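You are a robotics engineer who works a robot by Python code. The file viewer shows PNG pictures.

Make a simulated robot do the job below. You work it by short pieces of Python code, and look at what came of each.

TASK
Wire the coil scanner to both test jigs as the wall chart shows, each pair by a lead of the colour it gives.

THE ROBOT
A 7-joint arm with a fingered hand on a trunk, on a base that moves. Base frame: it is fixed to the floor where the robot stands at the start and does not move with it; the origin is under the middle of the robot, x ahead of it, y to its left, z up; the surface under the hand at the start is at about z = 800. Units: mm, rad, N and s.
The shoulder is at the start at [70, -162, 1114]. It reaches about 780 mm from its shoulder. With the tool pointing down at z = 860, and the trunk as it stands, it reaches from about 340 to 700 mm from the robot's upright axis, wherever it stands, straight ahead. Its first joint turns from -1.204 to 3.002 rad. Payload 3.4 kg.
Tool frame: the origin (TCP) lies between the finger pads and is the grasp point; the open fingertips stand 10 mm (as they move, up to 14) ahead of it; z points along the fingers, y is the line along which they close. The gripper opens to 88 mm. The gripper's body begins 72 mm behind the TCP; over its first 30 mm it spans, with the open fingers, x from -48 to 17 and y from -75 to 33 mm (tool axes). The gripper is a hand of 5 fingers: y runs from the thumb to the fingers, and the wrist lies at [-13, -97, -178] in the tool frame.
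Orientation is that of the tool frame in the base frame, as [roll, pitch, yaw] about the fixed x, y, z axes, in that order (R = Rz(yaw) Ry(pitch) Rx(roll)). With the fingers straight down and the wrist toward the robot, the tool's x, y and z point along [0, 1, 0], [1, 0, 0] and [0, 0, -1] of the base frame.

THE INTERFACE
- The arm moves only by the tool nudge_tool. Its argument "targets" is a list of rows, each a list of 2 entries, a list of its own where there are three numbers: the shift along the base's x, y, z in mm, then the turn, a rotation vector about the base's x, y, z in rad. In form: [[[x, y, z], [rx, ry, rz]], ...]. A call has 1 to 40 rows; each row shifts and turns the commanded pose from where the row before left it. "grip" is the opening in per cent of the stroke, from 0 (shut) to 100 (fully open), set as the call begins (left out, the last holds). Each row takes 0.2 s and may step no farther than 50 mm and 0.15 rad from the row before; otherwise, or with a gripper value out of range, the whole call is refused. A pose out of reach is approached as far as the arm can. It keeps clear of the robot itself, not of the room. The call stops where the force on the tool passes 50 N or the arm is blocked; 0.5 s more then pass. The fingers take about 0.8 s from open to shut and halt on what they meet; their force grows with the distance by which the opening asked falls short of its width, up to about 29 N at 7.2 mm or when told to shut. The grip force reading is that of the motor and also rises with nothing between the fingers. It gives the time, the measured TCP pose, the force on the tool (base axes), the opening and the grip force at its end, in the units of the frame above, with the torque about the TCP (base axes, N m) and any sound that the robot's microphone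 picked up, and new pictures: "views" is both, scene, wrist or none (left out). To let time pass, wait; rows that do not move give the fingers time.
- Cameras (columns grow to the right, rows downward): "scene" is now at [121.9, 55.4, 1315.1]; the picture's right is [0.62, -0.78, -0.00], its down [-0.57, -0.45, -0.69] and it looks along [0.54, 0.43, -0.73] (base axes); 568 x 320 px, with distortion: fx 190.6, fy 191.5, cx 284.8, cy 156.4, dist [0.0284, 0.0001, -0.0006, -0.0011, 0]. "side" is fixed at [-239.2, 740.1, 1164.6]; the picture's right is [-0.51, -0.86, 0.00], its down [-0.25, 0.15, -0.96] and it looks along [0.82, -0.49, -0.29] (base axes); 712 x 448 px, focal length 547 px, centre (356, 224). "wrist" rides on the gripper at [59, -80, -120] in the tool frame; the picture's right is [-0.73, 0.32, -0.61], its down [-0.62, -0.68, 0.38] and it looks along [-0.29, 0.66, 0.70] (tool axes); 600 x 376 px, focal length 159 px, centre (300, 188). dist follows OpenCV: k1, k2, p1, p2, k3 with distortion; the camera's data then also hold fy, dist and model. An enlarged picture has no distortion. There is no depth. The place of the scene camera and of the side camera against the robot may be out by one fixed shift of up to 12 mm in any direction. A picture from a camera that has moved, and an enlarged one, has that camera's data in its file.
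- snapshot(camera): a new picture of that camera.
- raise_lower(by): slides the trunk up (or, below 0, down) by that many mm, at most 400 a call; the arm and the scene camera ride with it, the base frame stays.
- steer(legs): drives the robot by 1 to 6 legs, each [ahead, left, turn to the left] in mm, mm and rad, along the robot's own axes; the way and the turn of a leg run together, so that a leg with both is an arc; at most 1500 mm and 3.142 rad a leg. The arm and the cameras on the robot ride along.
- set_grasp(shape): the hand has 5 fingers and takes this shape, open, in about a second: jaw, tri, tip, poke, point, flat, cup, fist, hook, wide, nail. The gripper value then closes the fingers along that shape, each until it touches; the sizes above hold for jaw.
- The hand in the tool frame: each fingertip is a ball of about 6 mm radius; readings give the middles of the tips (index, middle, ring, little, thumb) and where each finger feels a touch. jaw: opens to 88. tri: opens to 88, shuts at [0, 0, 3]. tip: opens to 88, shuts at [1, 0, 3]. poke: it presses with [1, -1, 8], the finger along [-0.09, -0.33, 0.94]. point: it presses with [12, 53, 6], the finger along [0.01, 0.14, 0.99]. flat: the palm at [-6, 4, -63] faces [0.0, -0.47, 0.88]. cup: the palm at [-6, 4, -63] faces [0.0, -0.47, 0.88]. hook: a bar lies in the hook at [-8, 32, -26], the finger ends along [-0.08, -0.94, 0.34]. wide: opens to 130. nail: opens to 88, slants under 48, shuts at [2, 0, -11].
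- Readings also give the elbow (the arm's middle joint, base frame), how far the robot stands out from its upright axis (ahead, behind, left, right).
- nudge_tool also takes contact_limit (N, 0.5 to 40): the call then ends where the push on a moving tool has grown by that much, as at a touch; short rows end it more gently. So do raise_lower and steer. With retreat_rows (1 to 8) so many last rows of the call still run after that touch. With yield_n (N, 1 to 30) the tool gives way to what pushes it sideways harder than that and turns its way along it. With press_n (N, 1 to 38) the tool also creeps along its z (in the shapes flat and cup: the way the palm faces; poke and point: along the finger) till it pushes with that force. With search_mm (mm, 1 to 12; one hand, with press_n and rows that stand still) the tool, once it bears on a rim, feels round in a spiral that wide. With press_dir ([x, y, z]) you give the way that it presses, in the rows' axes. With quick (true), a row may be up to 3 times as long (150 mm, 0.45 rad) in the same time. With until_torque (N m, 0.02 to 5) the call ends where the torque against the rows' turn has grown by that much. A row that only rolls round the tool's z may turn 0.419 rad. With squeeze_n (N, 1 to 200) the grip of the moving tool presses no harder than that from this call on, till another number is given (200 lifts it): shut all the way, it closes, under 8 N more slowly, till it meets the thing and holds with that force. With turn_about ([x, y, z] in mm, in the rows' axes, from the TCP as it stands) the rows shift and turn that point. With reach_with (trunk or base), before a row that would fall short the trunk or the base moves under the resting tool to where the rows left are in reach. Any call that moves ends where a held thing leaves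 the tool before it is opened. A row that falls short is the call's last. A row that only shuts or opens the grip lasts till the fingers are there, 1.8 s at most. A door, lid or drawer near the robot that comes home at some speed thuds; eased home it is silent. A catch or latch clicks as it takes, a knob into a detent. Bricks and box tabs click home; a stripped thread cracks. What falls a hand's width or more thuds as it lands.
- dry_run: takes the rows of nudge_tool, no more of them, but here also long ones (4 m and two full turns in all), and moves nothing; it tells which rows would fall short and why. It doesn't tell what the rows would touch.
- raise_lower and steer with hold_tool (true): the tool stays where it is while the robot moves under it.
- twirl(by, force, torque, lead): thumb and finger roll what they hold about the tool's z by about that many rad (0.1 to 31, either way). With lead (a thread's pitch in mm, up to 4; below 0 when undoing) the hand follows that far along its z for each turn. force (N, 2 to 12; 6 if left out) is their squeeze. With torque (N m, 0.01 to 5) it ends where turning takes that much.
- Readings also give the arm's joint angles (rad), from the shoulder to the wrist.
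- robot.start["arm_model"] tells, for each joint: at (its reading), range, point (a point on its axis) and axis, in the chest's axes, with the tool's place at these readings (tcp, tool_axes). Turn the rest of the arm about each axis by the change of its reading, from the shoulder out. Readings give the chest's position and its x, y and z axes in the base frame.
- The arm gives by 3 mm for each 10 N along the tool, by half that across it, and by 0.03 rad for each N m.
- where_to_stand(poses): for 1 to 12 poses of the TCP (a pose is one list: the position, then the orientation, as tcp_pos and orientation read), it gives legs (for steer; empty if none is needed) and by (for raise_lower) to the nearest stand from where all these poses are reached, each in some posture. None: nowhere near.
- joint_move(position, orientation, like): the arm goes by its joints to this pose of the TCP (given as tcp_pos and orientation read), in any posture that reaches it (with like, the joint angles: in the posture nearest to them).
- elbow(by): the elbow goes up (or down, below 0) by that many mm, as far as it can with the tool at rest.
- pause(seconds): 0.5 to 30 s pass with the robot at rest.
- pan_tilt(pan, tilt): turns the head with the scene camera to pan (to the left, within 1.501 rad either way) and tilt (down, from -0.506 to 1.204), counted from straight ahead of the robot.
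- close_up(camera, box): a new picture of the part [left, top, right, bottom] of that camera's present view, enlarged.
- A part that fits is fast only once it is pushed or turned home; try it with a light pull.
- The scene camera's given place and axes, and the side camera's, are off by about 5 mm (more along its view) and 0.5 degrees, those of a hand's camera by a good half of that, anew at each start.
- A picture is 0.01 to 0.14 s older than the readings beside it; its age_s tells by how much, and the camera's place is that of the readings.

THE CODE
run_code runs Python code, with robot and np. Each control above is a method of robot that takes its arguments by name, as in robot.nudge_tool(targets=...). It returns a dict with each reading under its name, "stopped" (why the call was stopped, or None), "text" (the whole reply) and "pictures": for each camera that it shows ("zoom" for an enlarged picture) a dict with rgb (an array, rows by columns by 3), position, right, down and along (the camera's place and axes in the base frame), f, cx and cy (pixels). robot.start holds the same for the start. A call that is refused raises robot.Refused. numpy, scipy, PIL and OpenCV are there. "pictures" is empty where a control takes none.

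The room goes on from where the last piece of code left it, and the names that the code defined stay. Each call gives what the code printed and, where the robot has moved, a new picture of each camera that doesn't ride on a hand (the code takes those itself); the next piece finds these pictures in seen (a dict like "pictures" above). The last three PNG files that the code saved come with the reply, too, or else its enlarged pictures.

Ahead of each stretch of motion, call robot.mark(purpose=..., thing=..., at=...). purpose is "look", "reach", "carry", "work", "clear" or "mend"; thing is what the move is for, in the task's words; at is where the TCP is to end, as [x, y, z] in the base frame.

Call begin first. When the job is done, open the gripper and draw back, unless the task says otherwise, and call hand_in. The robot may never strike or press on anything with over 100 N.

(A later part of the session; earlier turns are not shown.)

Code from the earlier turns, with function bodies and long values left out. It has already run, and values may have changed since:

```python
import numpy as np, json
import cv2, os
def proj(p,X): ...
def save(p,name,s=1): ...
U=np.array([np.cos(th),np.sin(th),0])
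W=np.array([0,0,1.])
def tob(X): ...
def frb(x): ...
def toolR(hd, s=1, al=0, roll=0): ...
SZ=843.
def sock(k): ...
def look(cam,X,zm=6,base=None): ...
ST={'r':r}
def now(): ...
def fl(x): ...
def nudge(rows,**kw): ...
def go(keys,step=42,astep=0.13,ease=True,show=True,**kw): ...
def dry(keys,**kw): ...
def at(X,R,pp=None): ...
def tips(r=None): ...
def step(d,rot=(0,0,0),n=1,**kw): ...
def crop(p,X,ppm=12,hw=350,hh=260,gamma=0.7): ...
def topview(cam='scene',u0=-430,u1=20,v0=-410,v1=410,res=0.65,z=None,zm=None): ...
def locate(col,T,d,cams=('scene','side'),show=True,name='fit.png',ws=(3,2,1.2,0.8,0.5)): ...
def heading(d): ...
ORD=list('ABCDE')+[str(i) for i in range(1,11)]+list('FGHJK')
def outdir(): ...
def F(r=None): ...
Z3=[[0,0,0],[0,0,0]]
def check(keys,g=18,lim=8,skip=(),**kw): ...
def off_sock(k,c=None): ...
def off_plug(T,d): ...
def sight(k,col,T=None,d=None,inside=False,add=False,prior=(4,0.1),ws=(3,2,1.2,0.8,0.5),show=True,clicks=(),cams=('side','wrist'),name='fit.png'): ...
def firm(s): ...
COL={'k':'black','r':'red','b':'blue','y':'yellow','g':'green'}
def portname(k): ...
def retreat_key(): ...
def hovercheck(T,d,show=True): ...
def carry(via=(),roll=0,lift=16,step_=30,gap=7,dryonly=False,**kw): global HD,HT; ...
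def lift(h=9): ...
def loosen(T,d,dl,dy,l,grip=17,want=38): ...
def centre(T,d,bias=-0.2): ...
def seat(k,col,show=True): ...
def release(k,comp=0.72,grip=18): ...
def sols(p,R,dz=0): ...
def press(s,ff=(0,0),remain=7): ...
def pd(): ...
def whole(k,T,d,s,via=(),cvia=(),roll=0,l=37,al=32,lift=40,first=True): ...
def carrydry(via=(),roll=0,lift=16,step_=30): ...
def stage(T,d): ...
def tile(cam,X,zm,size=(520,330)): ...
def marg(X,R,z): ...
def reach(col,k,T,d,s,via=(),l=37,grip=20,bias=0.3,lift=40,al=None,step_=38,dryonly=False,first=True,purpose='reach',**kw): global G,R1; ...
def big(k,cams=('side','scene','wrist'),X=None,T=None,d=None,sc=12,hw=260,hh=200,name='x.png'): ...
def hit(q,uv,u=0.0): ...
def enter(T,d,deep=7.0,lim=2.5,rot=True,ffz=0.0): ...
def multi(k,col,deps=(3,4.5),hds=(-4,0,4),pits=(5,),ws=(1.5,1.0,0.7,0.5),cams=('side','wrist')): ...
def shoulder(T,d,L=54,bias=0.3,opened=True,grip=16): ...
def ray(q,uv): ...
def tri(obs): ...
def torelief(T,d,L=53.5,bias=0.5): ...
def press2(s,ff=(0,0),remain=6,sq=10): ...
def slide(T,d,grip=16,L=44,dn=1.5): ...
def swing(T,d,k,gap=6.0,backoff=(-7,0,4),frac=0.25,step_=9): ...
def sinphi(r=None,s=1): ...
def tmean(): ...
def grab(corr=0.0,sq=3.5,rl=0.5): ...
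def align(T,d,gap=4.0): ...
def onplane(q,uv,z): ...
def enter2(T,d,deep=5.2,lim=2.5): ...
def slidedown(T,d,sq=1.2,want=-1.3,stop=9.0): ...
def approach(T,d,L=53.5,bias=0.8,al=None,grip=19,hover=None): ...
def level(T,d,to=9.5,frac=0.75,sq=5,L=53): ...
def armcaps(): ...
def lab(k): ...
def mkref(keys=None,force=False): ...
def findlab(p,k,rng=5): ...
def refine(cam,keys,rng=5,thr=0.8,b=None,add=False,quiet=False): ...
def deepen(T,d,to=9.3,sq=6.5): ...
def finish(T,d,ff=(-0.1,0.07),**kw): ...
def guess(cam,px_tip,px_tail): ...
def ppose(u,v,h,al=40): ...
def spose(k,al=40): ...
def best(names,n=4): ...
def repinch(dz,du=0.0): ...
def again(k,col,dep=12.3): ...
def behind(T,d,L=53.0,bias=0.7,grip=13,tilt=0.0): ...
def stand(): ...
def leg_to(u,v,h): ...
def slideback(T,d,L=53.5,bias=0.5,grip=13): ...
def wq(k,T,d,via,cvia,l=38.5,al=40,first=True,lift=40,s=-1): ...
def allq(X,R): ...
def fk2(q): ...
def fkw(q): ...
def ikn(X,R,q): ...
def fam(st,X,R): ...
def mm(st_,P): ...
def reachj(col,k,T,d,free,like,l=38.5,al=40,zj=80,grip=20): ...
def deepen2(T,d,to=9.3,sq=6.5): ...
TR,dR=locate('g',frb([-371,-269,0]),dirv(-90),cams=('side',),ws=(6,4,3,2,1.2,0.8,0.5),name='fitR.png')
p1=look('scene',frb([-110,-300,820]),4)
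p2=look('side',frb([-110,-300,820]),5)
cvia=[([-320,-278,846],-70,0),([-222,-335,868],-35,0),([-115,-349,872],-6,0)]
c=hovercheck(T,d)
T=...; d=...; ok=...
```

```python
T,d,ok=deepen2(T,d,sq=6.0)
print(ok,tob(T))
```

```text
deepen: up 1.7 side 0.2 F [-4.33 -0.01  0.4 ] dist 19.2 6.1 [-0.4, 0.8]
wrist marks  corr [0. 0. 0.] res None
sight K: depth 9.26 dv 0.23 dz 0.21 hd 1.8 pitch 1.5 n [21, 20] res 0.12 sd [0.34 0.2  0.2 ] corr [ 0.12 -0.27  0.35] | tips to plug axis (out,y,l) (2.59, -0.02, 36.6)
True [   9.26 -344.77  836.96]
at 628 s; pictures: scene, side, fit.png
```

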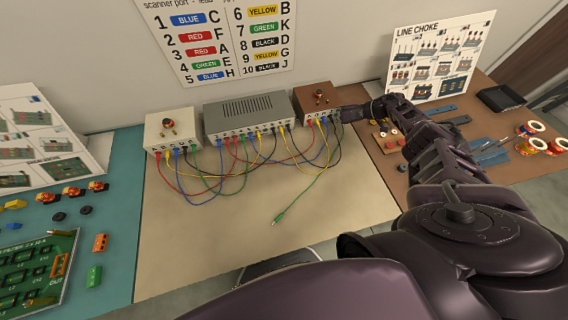

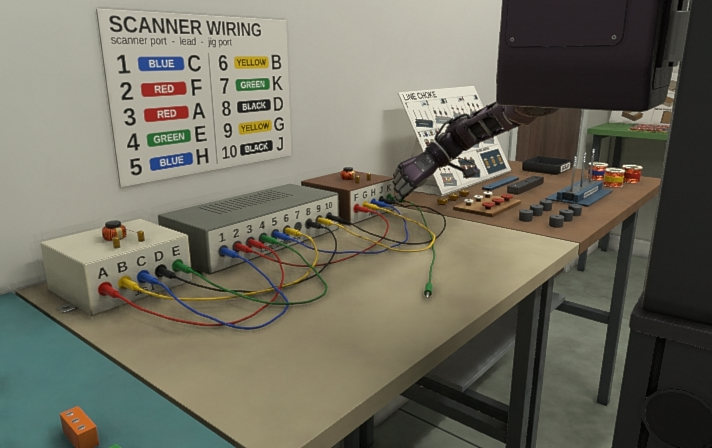

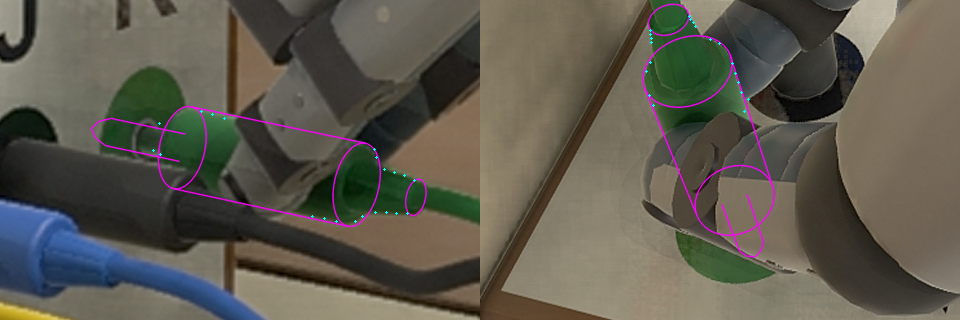

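```python
T,d,ok=behind(T,d,bias=1.5)
m=tmean();print(ok,m)
if pd()>12.5 and m is not None and -1.5<m<1.3:
    ok=press2(-1,ff=(-0.1,0.07),remain=16-(T-sock('K'))@U,sq=10)
    dep,n,im=seat('K','g');print('snap',ok,'seat',round(dep,1),n);save(im,'s.png')
```

```text
wrist marks  corr [0. 0. 0.] res None
sight K: depth 10.04 dv 0.03 dz 0.15 hd -0.2 pitch 2.2 n [14, 11] res 0.06 sd [0.39 0.26 0.25] corr [-0.1  -0.13 -1.11] | tips to plug axis (out,y,l) (0.57, 1.55, 52.9)
to socket axis -1.3 1.4 trim [-0.05  0.74 -0.44]
relief pinch: dist 13.8 [-0.4, 1.8] [-0.94  1.27  0.2 ] 4.5
True 0.7
 push [-12.82   3.62   5.2 ] [] u -40.0 [1.0, 2.2] dist 10.2 5.3
snap False seat 13.2 [18]
at 631 s; pictures: scene, side, fit.png, s.png
```

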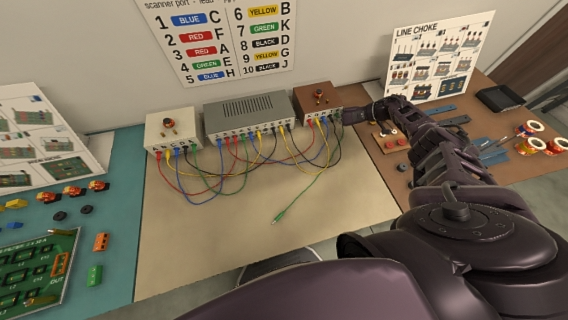

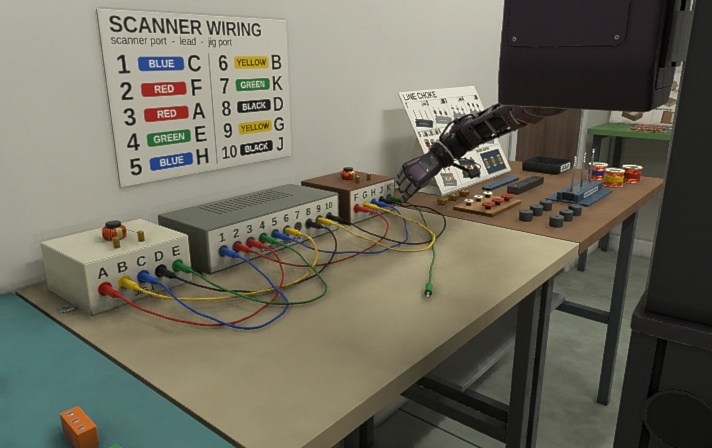

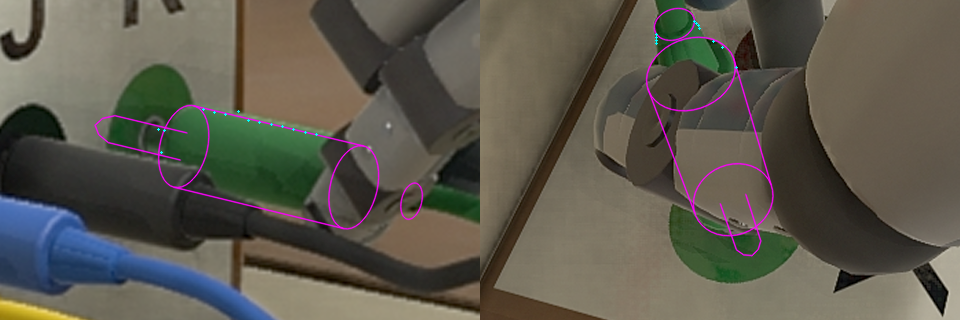

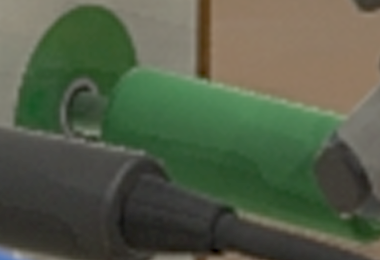

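```python
def again2(k,col,dep=11.3,low=1.2):
    f=F();robot.mark(purpose='mend',thing=ST['thing'],at=fl(np.array(now()['tcp_pos'])-U*3))
    r=step([f[0]*0.72,-ST['lat'][0]*0.5,0],n=2)
    z=tob(sum(tips())/2)[2]-SZ;dz=-np.clip(z-F()[2]*0.45,-6,6)*0.8-1.2
    r=nudge([[fl(-U*1.0),[0,0,0]],[fl(-U*1.5+W*dz),[0,0,0]],Z3,Z3],grip=10);print(F(),pd(),tob(sum(tips())/2))
    T,d=sight(k,col,sock(k)+U*dep,U,prior=(1.5,0.04),inside=True,ws=(1.5,1.0,0.7,0.5));dl_,dy,l=off_plug(T,d);a,b,_,yv=off_sock(k);print(a,b)
    return T,d
T,d=again2('K','g')
for cam in ('side','scene'):
    p=look(cam,sock('K')-U*35,6);q=crop(p,sock('K')-U*35,10,300,200,0.6);im=q['rgb'].copy()
    for x in tips(): cv2.circle(im,tuple(int(v) for v in proj(q,x)),int(6*q['f']/((x-q['position'])@q['along'])),(0,255,255),1)
    save(im,cam+'.png')
```

```text
[-0.22 -0.35  0.6 ] 21.8 [ -42.61 -345.88  837.5 ]
wrist marks  corr [0. 0. 0.] res None
sight K: depth 13.09 dv -0.04 dz 0.56 hd -0.4 pitch 3.1 n [13, 7] res 0.07 sd [0.36 0.36 0.27] corr [ 0.62 -0.27  0.68] | tips to plug axis (out,y,l) (3.51, 1.62, 55.1)
1.1131322200056648 1.288145444918725
at 635 s; pictures: scene, side, fit.png, side.png, scene.png
```

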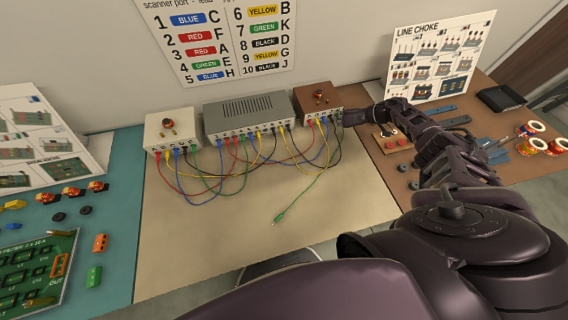

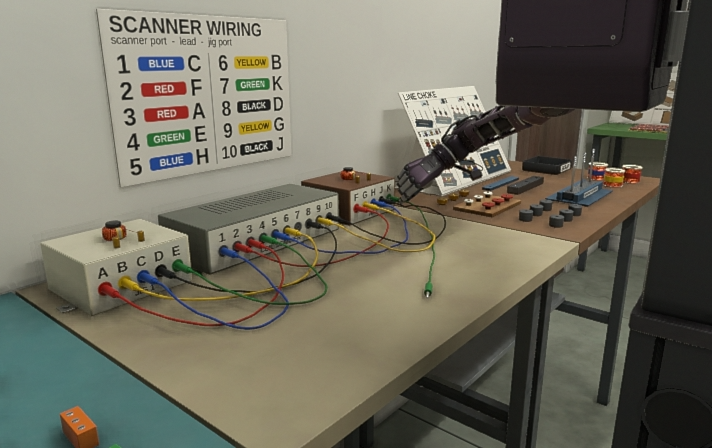

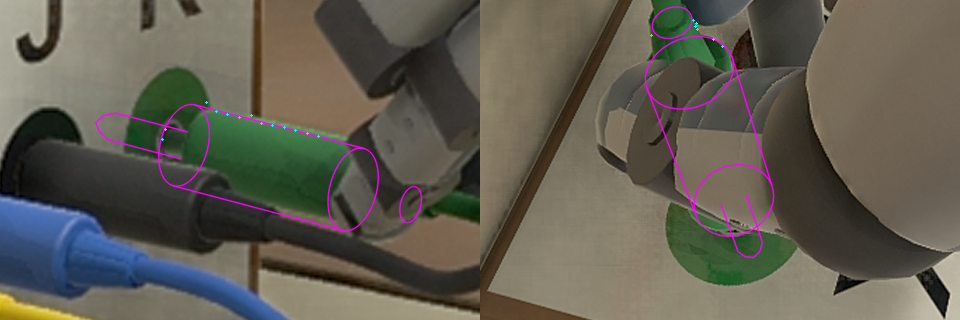

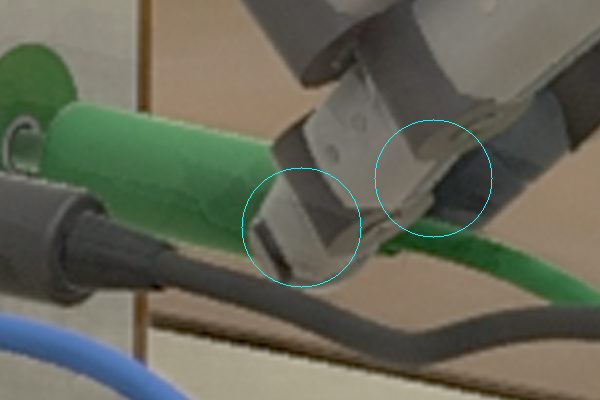

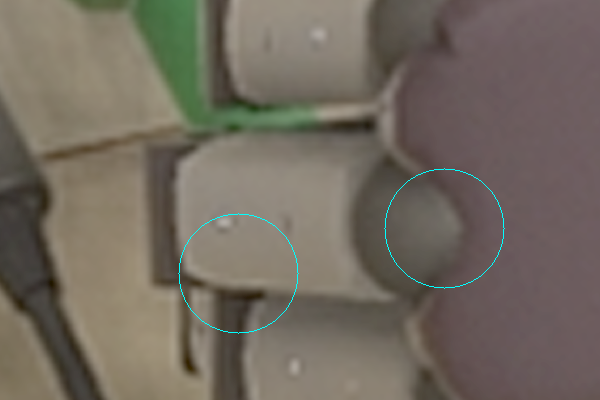

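```python
a,b,_,yv=off_sock('K')
o=outdir()*3.2+yv*1.0-U*0.8
r=nudge([[fl(o),[0,0,0]]]);r=nudge([Z3],grip=0,squeeze_n=5);print('relief pinch: dist',pd(),sinphi(),F(),r['gripper_force'],tob(sum(tips())/2),now()['touch'],now()['fingertips'])
T,d=sight('K','g',sock('K')+U*9.8,U*np.cos(0.04)+W*np.sin(0.04),prior=(1.0,0.04),inside=True,ws=(1.2,1.0,0.7,0.5))
```

```text
relief pinch: dist 15.5 [-1.4, -0.6] [-0.73  0.04  0.3 ] 3.0 [ -43.66 -346.22  833.39] [[0.1, 3.5, 3.1], None, None, None, [-1.1, -3.3, 3.0]] [[0.6, 7.4, 4.5], [-6.9, -3.4, -43.6], [-20.8, -6.4, -49.7], [-31.1, -7.2, -55.2], [0.2, -8.0, 2.7]]
wrist marks  corr [0. 0. 0.] res None
sight K: depth 9.85 dv 0.04 dz 0.24 hd -0.1 pitch 2.9 n [17, 0] res 0.14 sd [0.67 0.29 0.25] corr [0. 0. 0.] | tips to plug axis (out,y,l) (-0.2, 1.27, 53.9)
at 637 s; pictures: scene, side, fit.png
```

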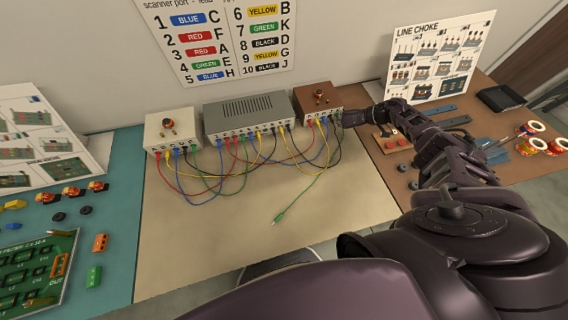

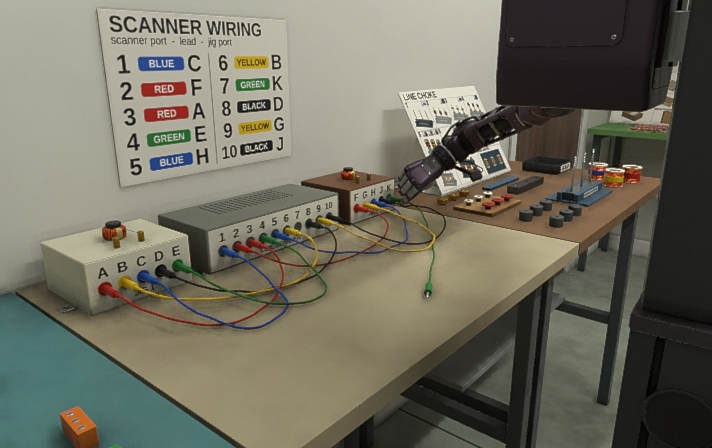

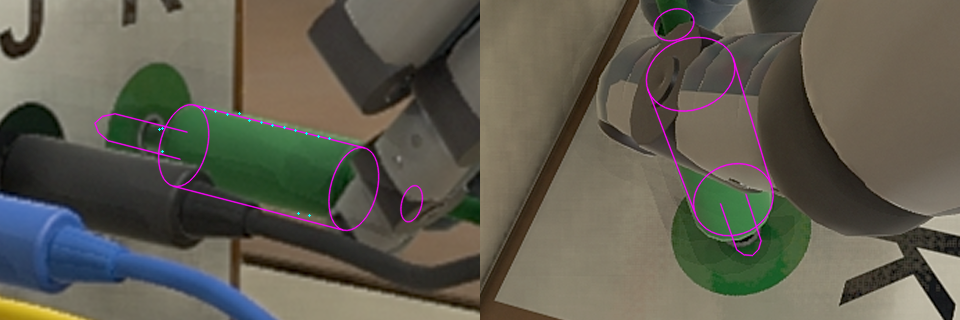

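```python
robot.mark(purpose='work',thing=ST['thing'],at=fl(np.array(now()['tcp_pos'])+U*7))
ok=press2(-1,ff=(0.03,0.19),remain=6.0,sq=10)
dep,n,im=seat('K','g');print('snap',ok,'seat',round(dep,1),n);save(im,'s.png')
```

```text
push [-6.07 -0.15 -4.3 ] [] u -36.9 [-5.8, -4.4] dist 7.4 10.2
snap False seat 15.5 [7]
at 638 s; pictures: scene, side, s.png
```

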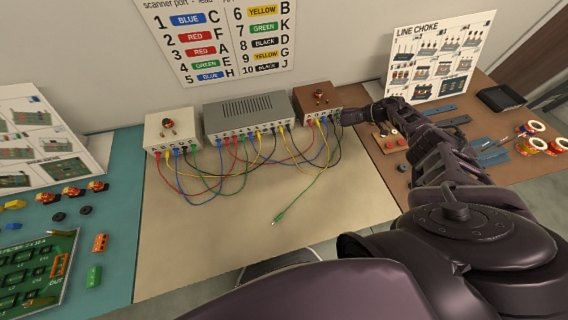

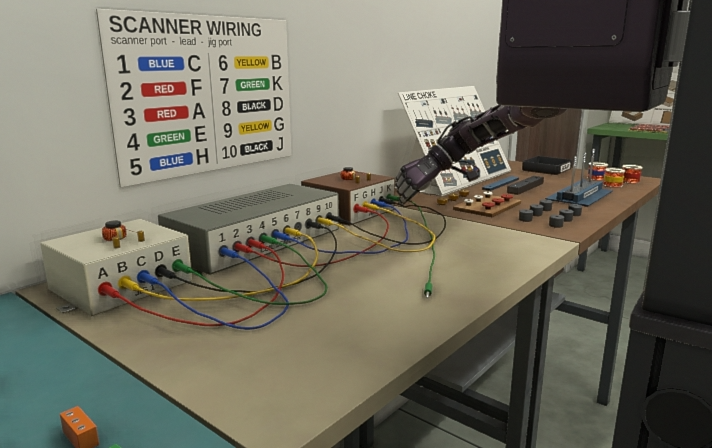

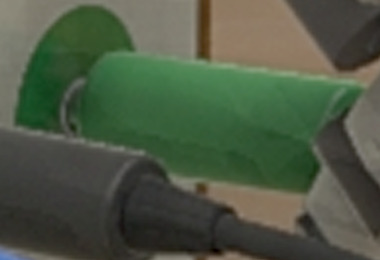

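```python
f=F();robot.mark(purpose='mend',thing=ST['thing'],at=fl(np.array(now()['tcp_pos'])-U*5))
print(tob(sum(tips())/2))
r=nudge([[fl(U*f[0]*0.6-W*0.8),[0,0,0]],[fl(-U*3.5),[0,0,0]],Z3,Z3],grip=10);print(F(),pd(),tob(sum(tips())/2))
T,d=sight('K','g',sock('K')+U*11.8,U,prior=(0.8,0.04),inside=True,ws=(1.5,1.0,0.7,0.5));print(off_sock('K')[:3])
```

```text
[ -36.86 -345.13  830.97]
[ 0.28 -0.1   0.1 ] 22.4 [ -38.06 -345.66  833.04]
wrist marks  corr [0. 0. 0.] res None
sight K: depth 12.13 dv -0.04 dz 0.06 hd -0.4 pitch 0.8 n [14, 11] res 0.09 sd [0.39 0.29 0.25] corr [ 0.33 -0.17  0.87] | tips to plug axis (out,y,l) (-1.73, 1.3, 50.6)
(-2.3979056951984306, 0.939106847751148, 38.4755449308275)
at 639 s; pictures: scene, side, fit.png
```

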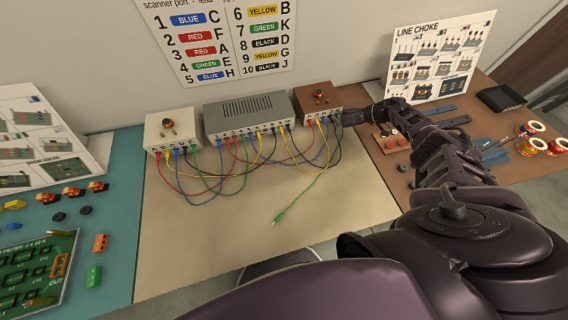

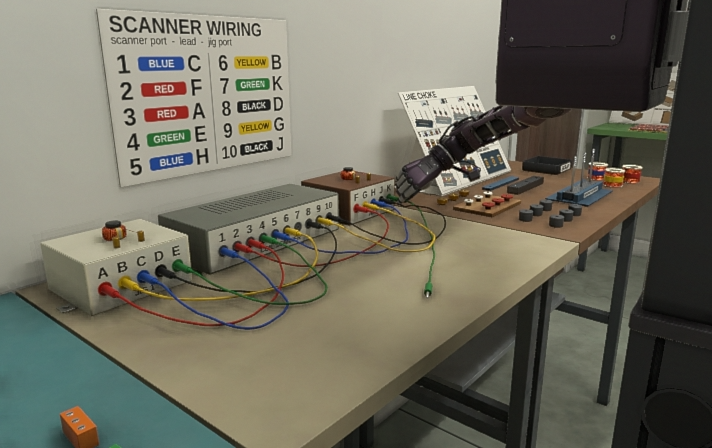

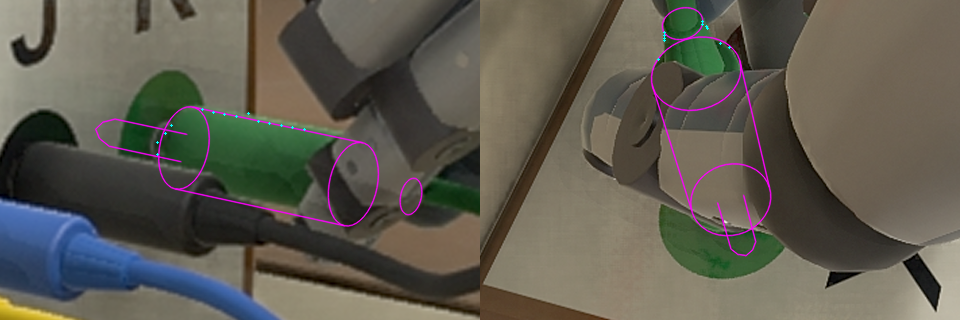

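```python
a,b,_,yv=off_sock('K')
o=-outdir()*1.7+yv*0.9-U*2.4
r=nudge([[fl(o),[0,0,0]]]);r=nudge([Z3],grip=0,squeeze_n=5);m=tmean();print('relief pinch: dist',pd(),sinphi(),F(),r['gripper_force'],tob(sum(tips())/2))
if pd()>13 and m is not None and -0.55<m<0.75:
    robot.mark(purpose='work',thing=ST['thing'],at=fl(np.array(now()['tcp_pos'])+U*5))
    ok=press2(-1,ff=(0.0,0.04),remain=4.0,sq=9)
    dep,n,im=seat('K','g');print('snap',ok,'seat',round(dep,1),n);save(im,'s.png')
```

```text
relief pinch: dist 13.4 [-1.7, 0.8] [-1.36 -0.28  0.5 ] 4.6 [ -41.5  -345.85  835.07]
 push [-7.53 -0.4  -0.3 ] [] u -39.2 [-2.3, -3.2] dist 12.3 8.8
 push [-10.75  -0.25   0.9 ] ['heard: snap'] u -36.9 [-0.9, -2.4] dist 12.3 8.6
 home [-12.14   0.32  -0.9 ] u -34.1 12.1
snap True seat 15.5 [9]
at 643 s; pictures: scene, side, s.png
```

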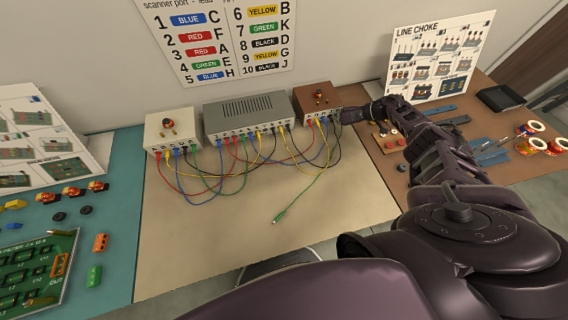

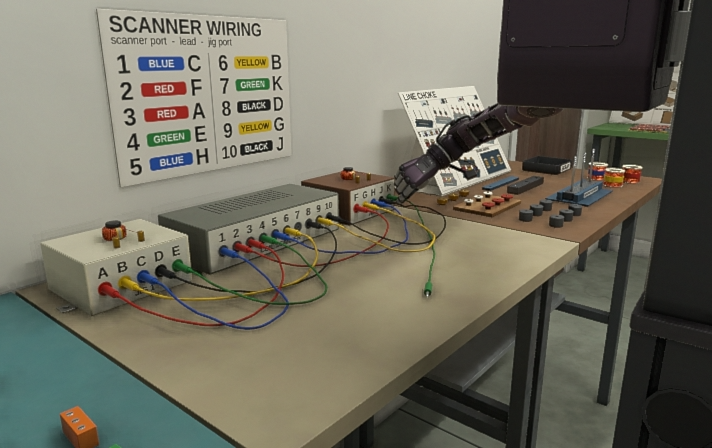

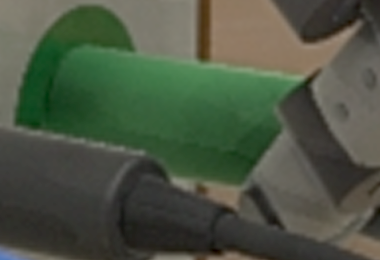

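```python
release('K',comp=0.75,grip=11)
a_,b_=guess('scene',(271,226),(285,211));d=(a_-b_)/np.linalg.norm(a_-b_);print(tob(a_),tob(b_))
T,d=locate('g',a_,d,cams=('side','scene'),ws=(6,4,3,2,1.2,0.8,0.5))
print(tob(T),heading(d))
im=topview('scene',u0=-420,res=0.7,zm=2);save(im,'t.png')
st=(*stand(),now()['chest position'][2]);g_=tob(T-d*38.5)
for al in (40,32,25):
    print(al,fam(st,*ppose(g_[0],g_[1],heading(d),al=al)))
print(now()['joint angles'])
```

```text
open 13.3 [-0.6  0.1 -0.2]
[-346.47   18.42  806.55] [-313.48  -36.65  806.55]
fit tip [-342.26   14.85  806.55] hd 119.9 pitch 0.0 n [56, 59] med res 0.12 sd [0.11 0.09 0.  ]
[-342.26   14.85  806.55] 119.9360385502312
40 {'up+': (np.float64(0.29), array([ 1.26,  0.5 , -2.27,  1.59, -0.88,  1.07, -0.04])), 'up-': (np.float64(0.04), array([ 1.38,  0.37, -2.52,  1.59,  2.52, -0.93,  2.93]))}
32 {'up+': (np.float64(0.31), array([ 1.27,  0.48, -2.26,  1.66, -1.02,  1.05,  0.19])), 'up-': (np.float64(0.15), array([ 1.1 ,  0.57, -1.98,  1.66,  1.92, -1.24, -2.85]))}
25 {'up+': (np.float64(0.32), array([ 1.28,  0.45, -2.24,  1.71, -1.15,  1.06,  0.39])), 'up-': (np.float64(0.29), array([ 1.23,  0.49, -2.16,  1.71,  1.93, -1.13, -2.72]))}
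[0.588, 0.915, -0.738, 0.721, -0.888, 1.025, 0.489]
at 646 s; pictures: scene, side, fit.png, t.png
```

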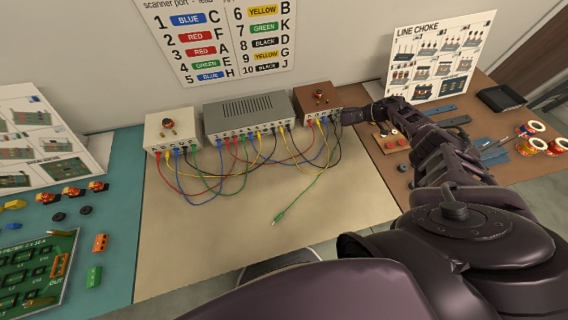

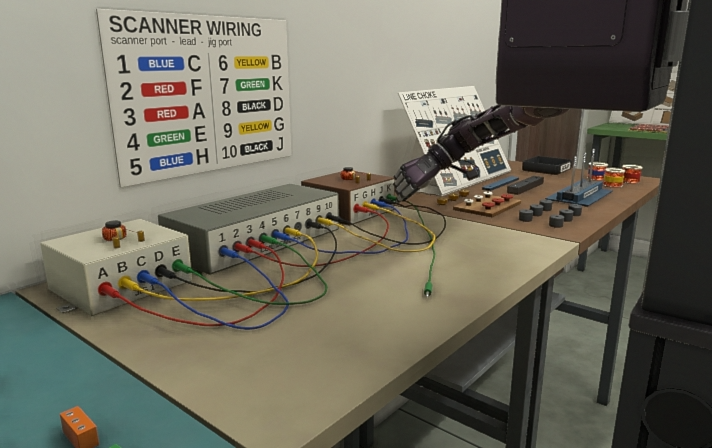

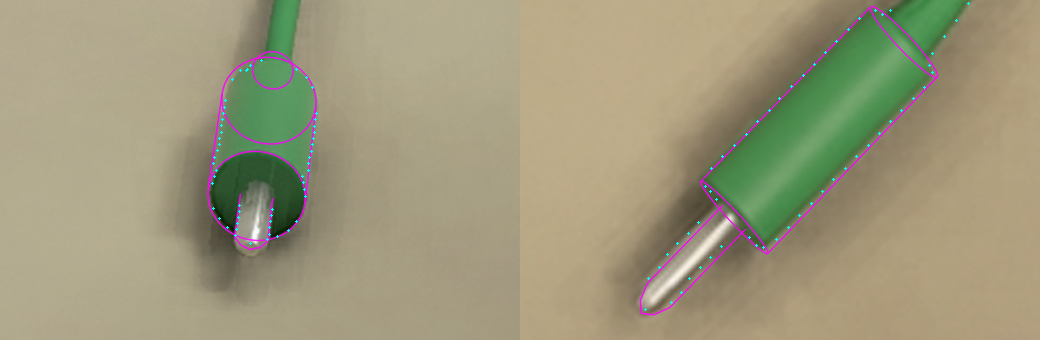

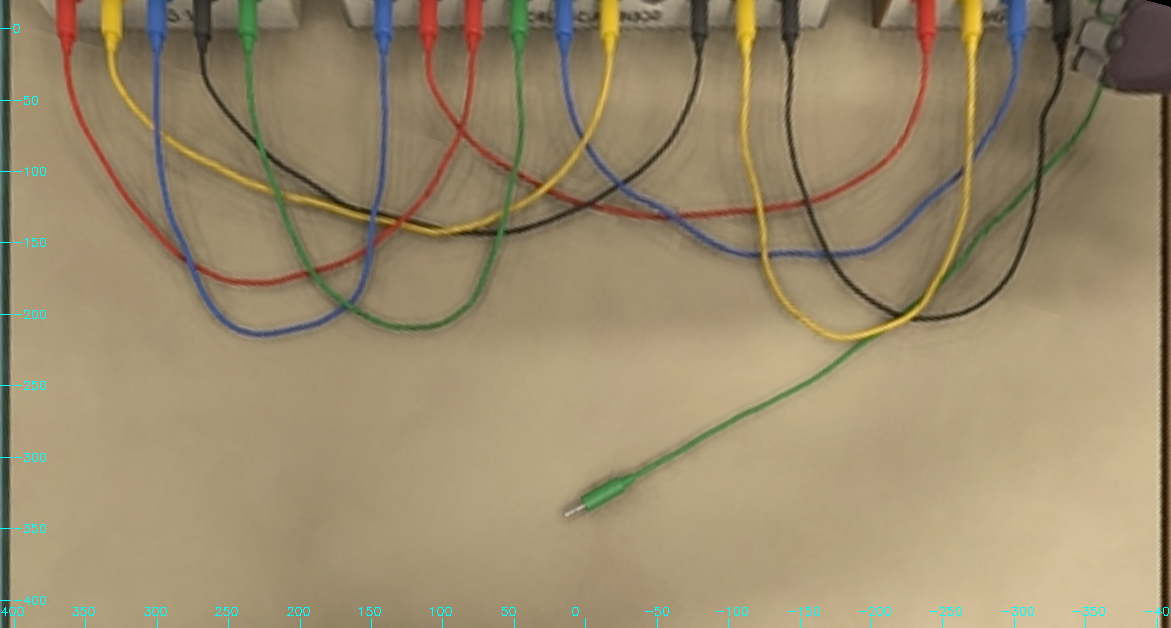

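```python
cvia=[([-275,-12,840],98,0),([-200,-14,848],58,0),([-115,-40,852],12,0)]
for via in ([([-150,-300,900],15,-1),([-265,-110,890],85,-1)],[([-160,-270,900],35,-1)],[([-140,-280,900],0,-1),([-250,-60,890],70,-1)]):
    r=whole('7',T,d,-1,via=via,cvia=cvia,al=40,l=38.5)
    if r['text'].startswith('every'):
        reach('g','7',T,d,-1,via=via,step_=45,al=40,l=38.5,first=True)
        c=hovercheck(T,d);print(c);print(carrydry(via=cvia,step_=24,lift=1));carry(via=cvia,lift=1,step_=24,dryonly=True);break
```

```text
whole: 11 rows; every row is in reach
clear: {'plugK': (5.5, 'thumb', 0.01), 'plugJ': (5.5, 'index', 0.01)} | every row is in reach
go 18 rows; err [-2.15  1.04  0.25] [-0.17 -0.07 -0.11] F [0.7  0.19 0.  ] gap 19.3 0.1 q [ 1.    0.63 -1.82  1.65 -1.2   1.33  0.17] cz 1255.8 stop None
hover: wrist-vs-fixed lateral -1.5 along -0.2, hd diff -0.6 n [36]; tips lateral off 1.1, height 13.9
-0.7680296997159278
carry+push: 23 every row is in reach
True
clear: {} | every row is in reach
at 650 s; pictures: scene, side, h.png
```

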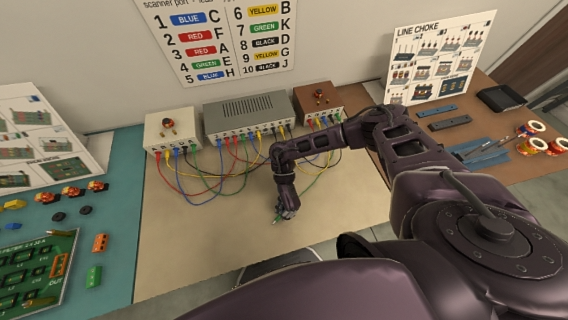

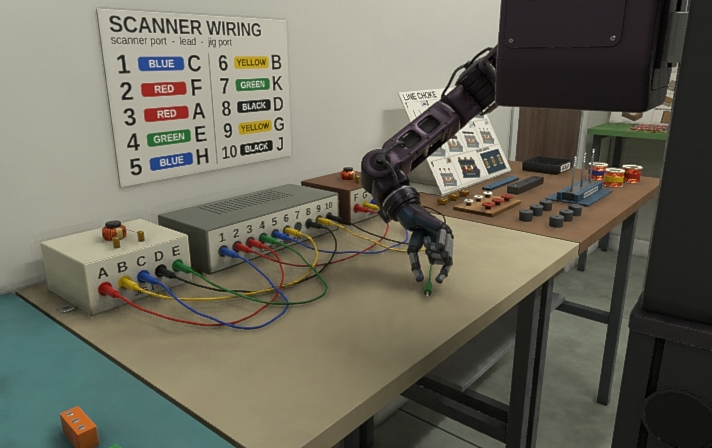

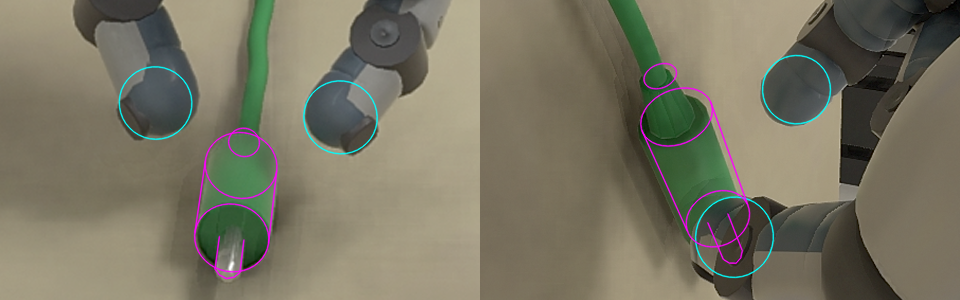

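```python
ok=grab(-0.55,sq=4)
print('grab',ok,now()['joint angles'])
if ok and carrydry(via=cvia,step_=24,lift=13):
    T,d=carry(via=cvia,lift=13,step_=24)
    if T is not None:
        print(tob(T))
        if abs(np.degrees(np.arcsin(d[2])))<12 and abs(heading(d))<10:
            T,d,ok=enter2(T,d,deep=7.5,lim=3.5)
            print('enter',ok,tob(T))
```

```text
touch down: heights [-0.5, 1.3] F [0.58 2.02 1.9 ] [[1.7, 15.9, 9.9], None, None, None, None] stop
pinch dist 19.7 gap 5.5 gf 3.9 below [3.6, 0.9] F [-1.55 -0.21  4.9 ] [0.8 9.1 3.4] [  0.3 -10.6   2.8]
grab True [1.086, 0.585, -1.983, 1.6, -1.107, 1.227, 0.093]
carry+push: 23 every row is in reach
clear: {} | every row is in reach
go 19 rows; err [ 1.68 -1.55 -0.73] [0.07 0.24 0.06] F [-0.38 -0.5  -0.5 ] gap 1.6 3.6 q [ 1.27  0.73 -2.13  1.57 -0.67 -0.2   1.14] cz 1256.0 stop None
held: gap 1.6 [1.0, 2.2]
wrist marks '8(-0.0 0.3) '9(0.1 0.4) corr [-0.17 -0.06 -0.32] res 0.3
sight 7: depth -4.36 dv -1.19 dz -1.05 hd 2.4 pitch 1.0 n [38, 21] res 0.09 sd [0.32 0.41 0.21] corr [-0.1  -0.03 -0.3 ] | tips to plug axis (out,y,l) (2.25, -0.97, 39.2)
[ -4.36 -46.19 835.7 ]
enter: depth by arm 5.5 F [-2.38 -1.41  0.1 ] 2.4 [1.2, 1.6] 20.0  t 659.1
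wrist marks '8(-0.7 0.3) '9(-0.6 0.4) corr [-0.31  0.59 -0.28] res 0.3
sight 7: depth 5.19 dv -0.09 dz 0.26 hd -0.8 pitch 3.6 n [35, 21] res 0.13 sd [0.21 0.17 0.14] corr [-0.43  0.58 -0.22] | tips to plug axis (out,y,l) (2.92, -1.46, 39.2)
enter True [  5.19 -45.09 837.01]
at 659 s; pictures: scene, side, fit.png
```

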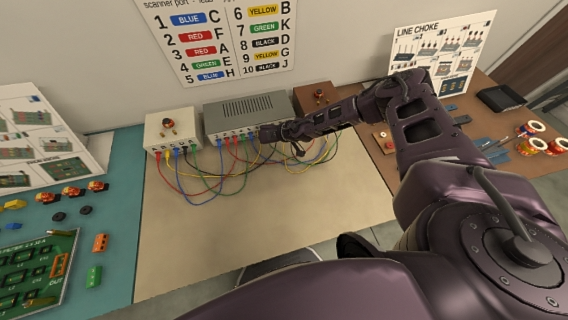

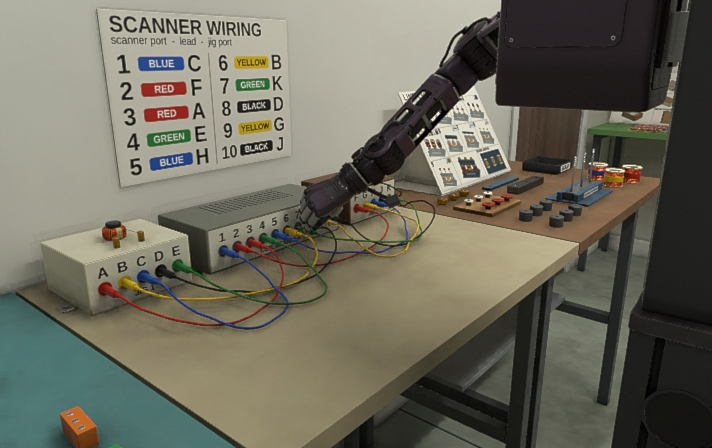

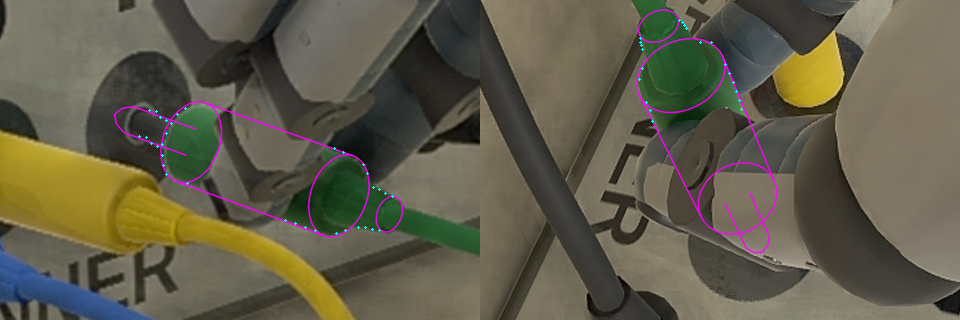

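```python
T,d,ok=deepen2(T,d,sq=6.0)
print(ok,tob(T))
if ok:
    T,d,ok=behind(T,d,bias=1.2)
    m=tmean();print(ok,m)
    if pd()>13 and m is not None and -0.7<m<0.65:
        ok=press2(-1,ff=(-0.08,0.07),remain=16-(T-sock('7'))@U,sq=9.5)
        dep,n,im=seat('7','g');print('snap',ok,'seat',round(dep,1),n);save(im,'s.png')
```

```text
deepen: up 1.2 side -0.4 F [-2.85  0.02  0.3 ] dist 19.7 6.8 [1.0, 2.7]
wrist marks '8(-1.2 1.2) '9(-1.1 1.3) corr [-0.41  1.06 -1.12] res 0.1
sight 7: depth 9.27 dv -0.33 dz 0.21 hd -2.5 pitch 0.9 n [27, 21] res 0.08 sd [0.22 0.19 0.19] corr [ 0.15  1.15 -1.24] | tips to plug axis (out,y,l) (2.54, -1.3, 37.7)
True [  9.27 -45.33 836.96]
wrist marks '8(-0.0 -0.8) '9(-0.0 -0.6) corr [0.1  0.03 0.69] res 0.2
sight 7: depth 8.56 dv -0.00 dz 0.23 hd -0.1 pitch 2.1 n [23, 0] res 0.08 sd [0.37 0.26 0.2 ] corr [0.08 0.03 0.7 ] | tips to plug axis (out,y,l) (1.96, -2.11, 52.1)
to socket axis 0.3 -2.2 trim [-0.45 -1.1  -1.03]
relief pinch: dist 14.6 [-0.1, 0.5] [-0.35 -0.09 -0.2 ] 5.1
True 0.2
 push [-12.93   1.44   1.  ] [] u -39.8 [-0.3, 0.2] dist 12.0 9.8
 push [-11.35   0.79   1.4 ] ['heard: snap'] u -34.0 [0.4, -0.6] dist 13.7 9.3
 home [-14.8    0.28   1.8 ] u -34.4 13.7
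snap True seat 15.4 [8]
at 666 s; pictures: scene, side, fit.png, s.png
```

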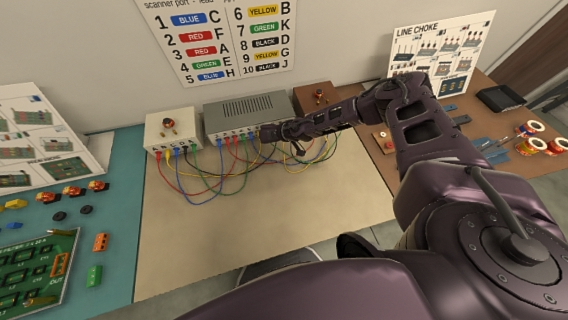

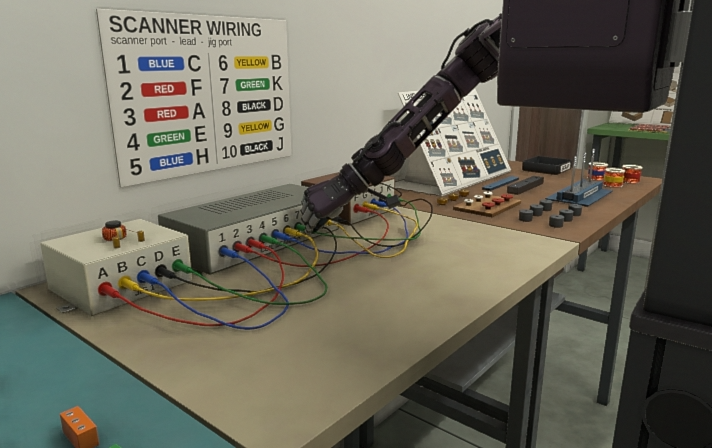

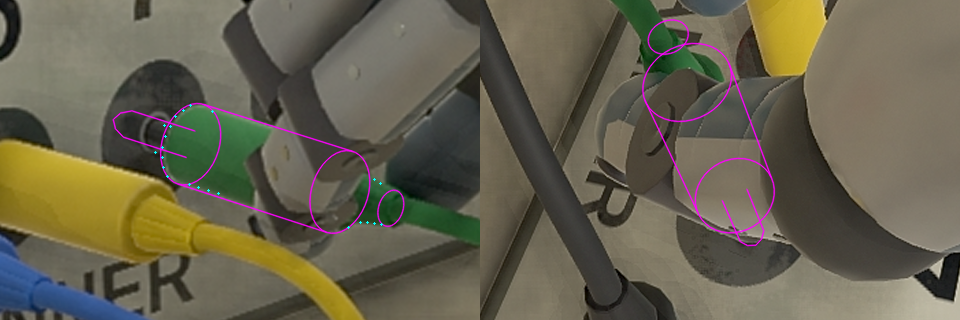

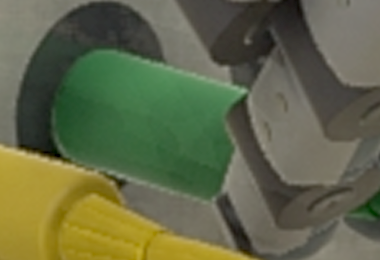

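```python
release('7',comp=0.75,grip=11)
keys=[retreat_key(),at(frb([-95,-50,915]),toolR(0,-1,40,0))]
keys2=[at(frb([-290,-200,965]),toolR(-25,-1,35,0))]
check(keys+keys2,g=15,lim=6,step=42,astep=0.13)
if dry(keys+keys2,step=42,astep=0.13).startswith('every'):
    robot.mark(purpose='clear',thing='green lead, plug in scanner port 7',at=fl(keys2[0][0]))
    go(keys+keys2,step=42,astep=0.13,grip=22)
```

```text
open 8.7 [0.51 0.25 0.6 ]
clear: {'plug6': (4.7, 'index', 0.02), 'plug8': (3.7, 'thumb', 0.02), 'plug7': (5.2, 'index', 0.02)} | would fall short: row 8, 9, 10 (row 8: joint 4 at its end (1 is at the shoulder); short by 24.0 mm and 0.052 rad; the last pose is in reach with the trunk moved by 50.0 mm; with reach_with the robot looks for a place from which the rows are in reach)
at 668 s; pictures: scene, side
```

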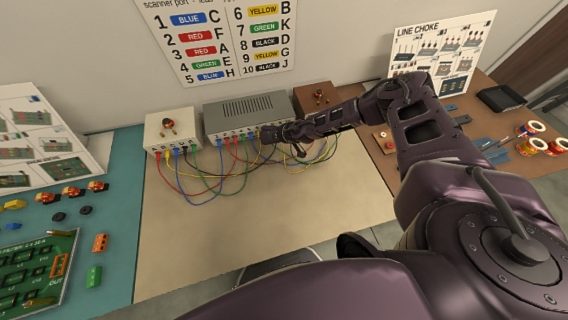

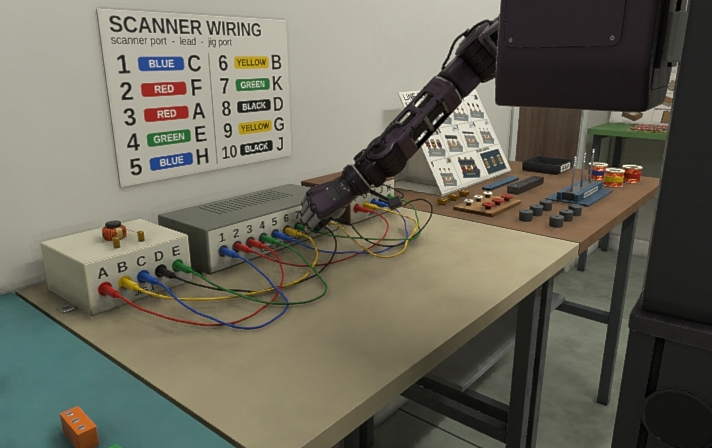

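```python
for e_,h_ in (([-240,-260,960],-20),([-210,-240,965],-10),([-190,-160,970],0),([-170,-80,975],0)):
    keys2=[at(frb(e_),toolR(h_,-1,38,0))]
    t=dry(keys+keys2,step=42,astep=0.13);print(e_,t[:100])
    if t.startswith('every'):
        robot.mark(purpose='clear',thing='green lead, plug in scanner port 7',at=fl(keys2[0][0]))
        go(keys,step=42,astep=0.13,grip=20,ease=True)
        print(dry(keys2,step=42,astep=0.13)[:100])
        go(keys2,step=42,astep=0.13,grip=100)
        break
```

```text
[-240, -260, 960] every row is in reach
fingertips at the last pose, as now bent (base frame): [[551.0, 36.0, 959.0], 
go 4 rows; err [0.42 0.44 2.6 ] [-0.16 -0.11 -0.19] F [ 0.22 -0.29  0.3 ] gap 14.6 0.0 q [ 1.58  0.85 -2.35  2.   -0.3  -0.39  0.86] cz 1255.9 stop None
every row is in reach
fingertips at the last pose, as now bent (base frame): [[551.0, 39.0, 957.0], 
go 8 rows; err [-0.52  0.68 -2.26] [ 0.26 -0.02  0.19] F [ 0.06 -0.13  0.8 ] gap 85.3 0.1 q [ 1.37  1.87 -2.12  2.35  0.34 -0.18 -0.13] cz 1257.0 stop None
at 672 s; pictures: scene, side
```

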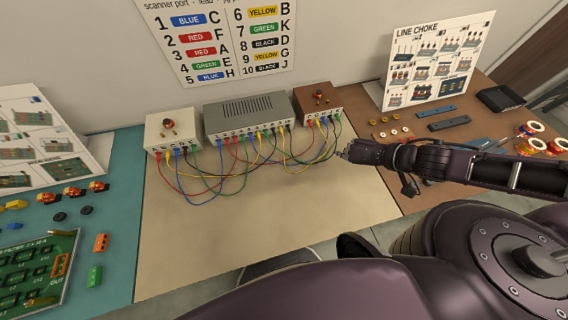

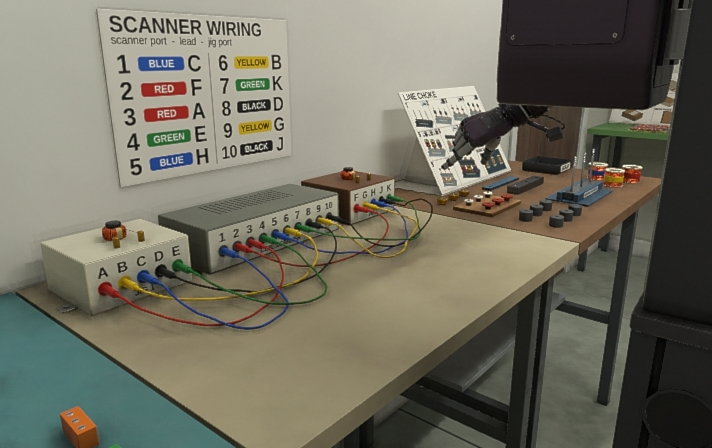

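```python
COLS={'1':'b','C':'b','2':'r','F':'r','3':'r','A':'r','4':'g','E':'g','5':'b','H':'b','6':'y','B':'y','7':'g','K':'g','8':'k','D':'k','9':'y','G':'y','10':'k','J':'k'}
print(COL)
ims=[]
for k in ORD:
    try:
        dep,n,im=seat(k,COLS[k]);print(k,round(dep,1),n,end=' | ')
        im=cv2.resize(im,(304,208));cv2.putText(im,k,(4,200),0,0.9,(255,255,255),2);ims.append(im)
    except Exception as e: print(k,e)
save(np.vstack([np.hstack(ims[i:i+5]) for i in range(0,20,5)]),'seats.png')
ps=[look('scene',frb([-80,v_,830]),4.2)['rgb'] for v_ in (230,0,-240)]
print([p.shape for p in ps])
save(np.vstack([cv2.resize(p,None,fx=1.5,fy=1.5,interpolation=cv2.INTER_CUBIC) for p in ps]),'routes.png')
z=robot.close_up(camera='side',box=[80,0,400,200])['pictures']['zoom']['rgb'];save(z,'chart.png')
```

```text
{'k': 'black', 'r': 'red', 'b': 'blue', 'y': 'yellow', 'g': 'green'}
A 16.5 [29] | B 17.0 [33] | C 17.0 [29] | D 16.5 [40] | E 15.7 [32] | 1 15.9 [40] | 2 16.5 [40] | 3 16.0 [40] | 4 16.7 [40] | 5 16.2 [40] | 6 15.8 [40] | 7 15.8 [39] | 8 16.6 [36] | 9 16.0 [37] | 10 15.7 [34] | F 16.3 [35] | G 15.9 [27] | H 16.2 [26] | J 16.2 [27] | K 16.8 [25] | [(319, 568, 3), (319, 568, 3), (319, 568, 3)]
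at 672 s; pictures: seats.png, routes.png, chart.png
```

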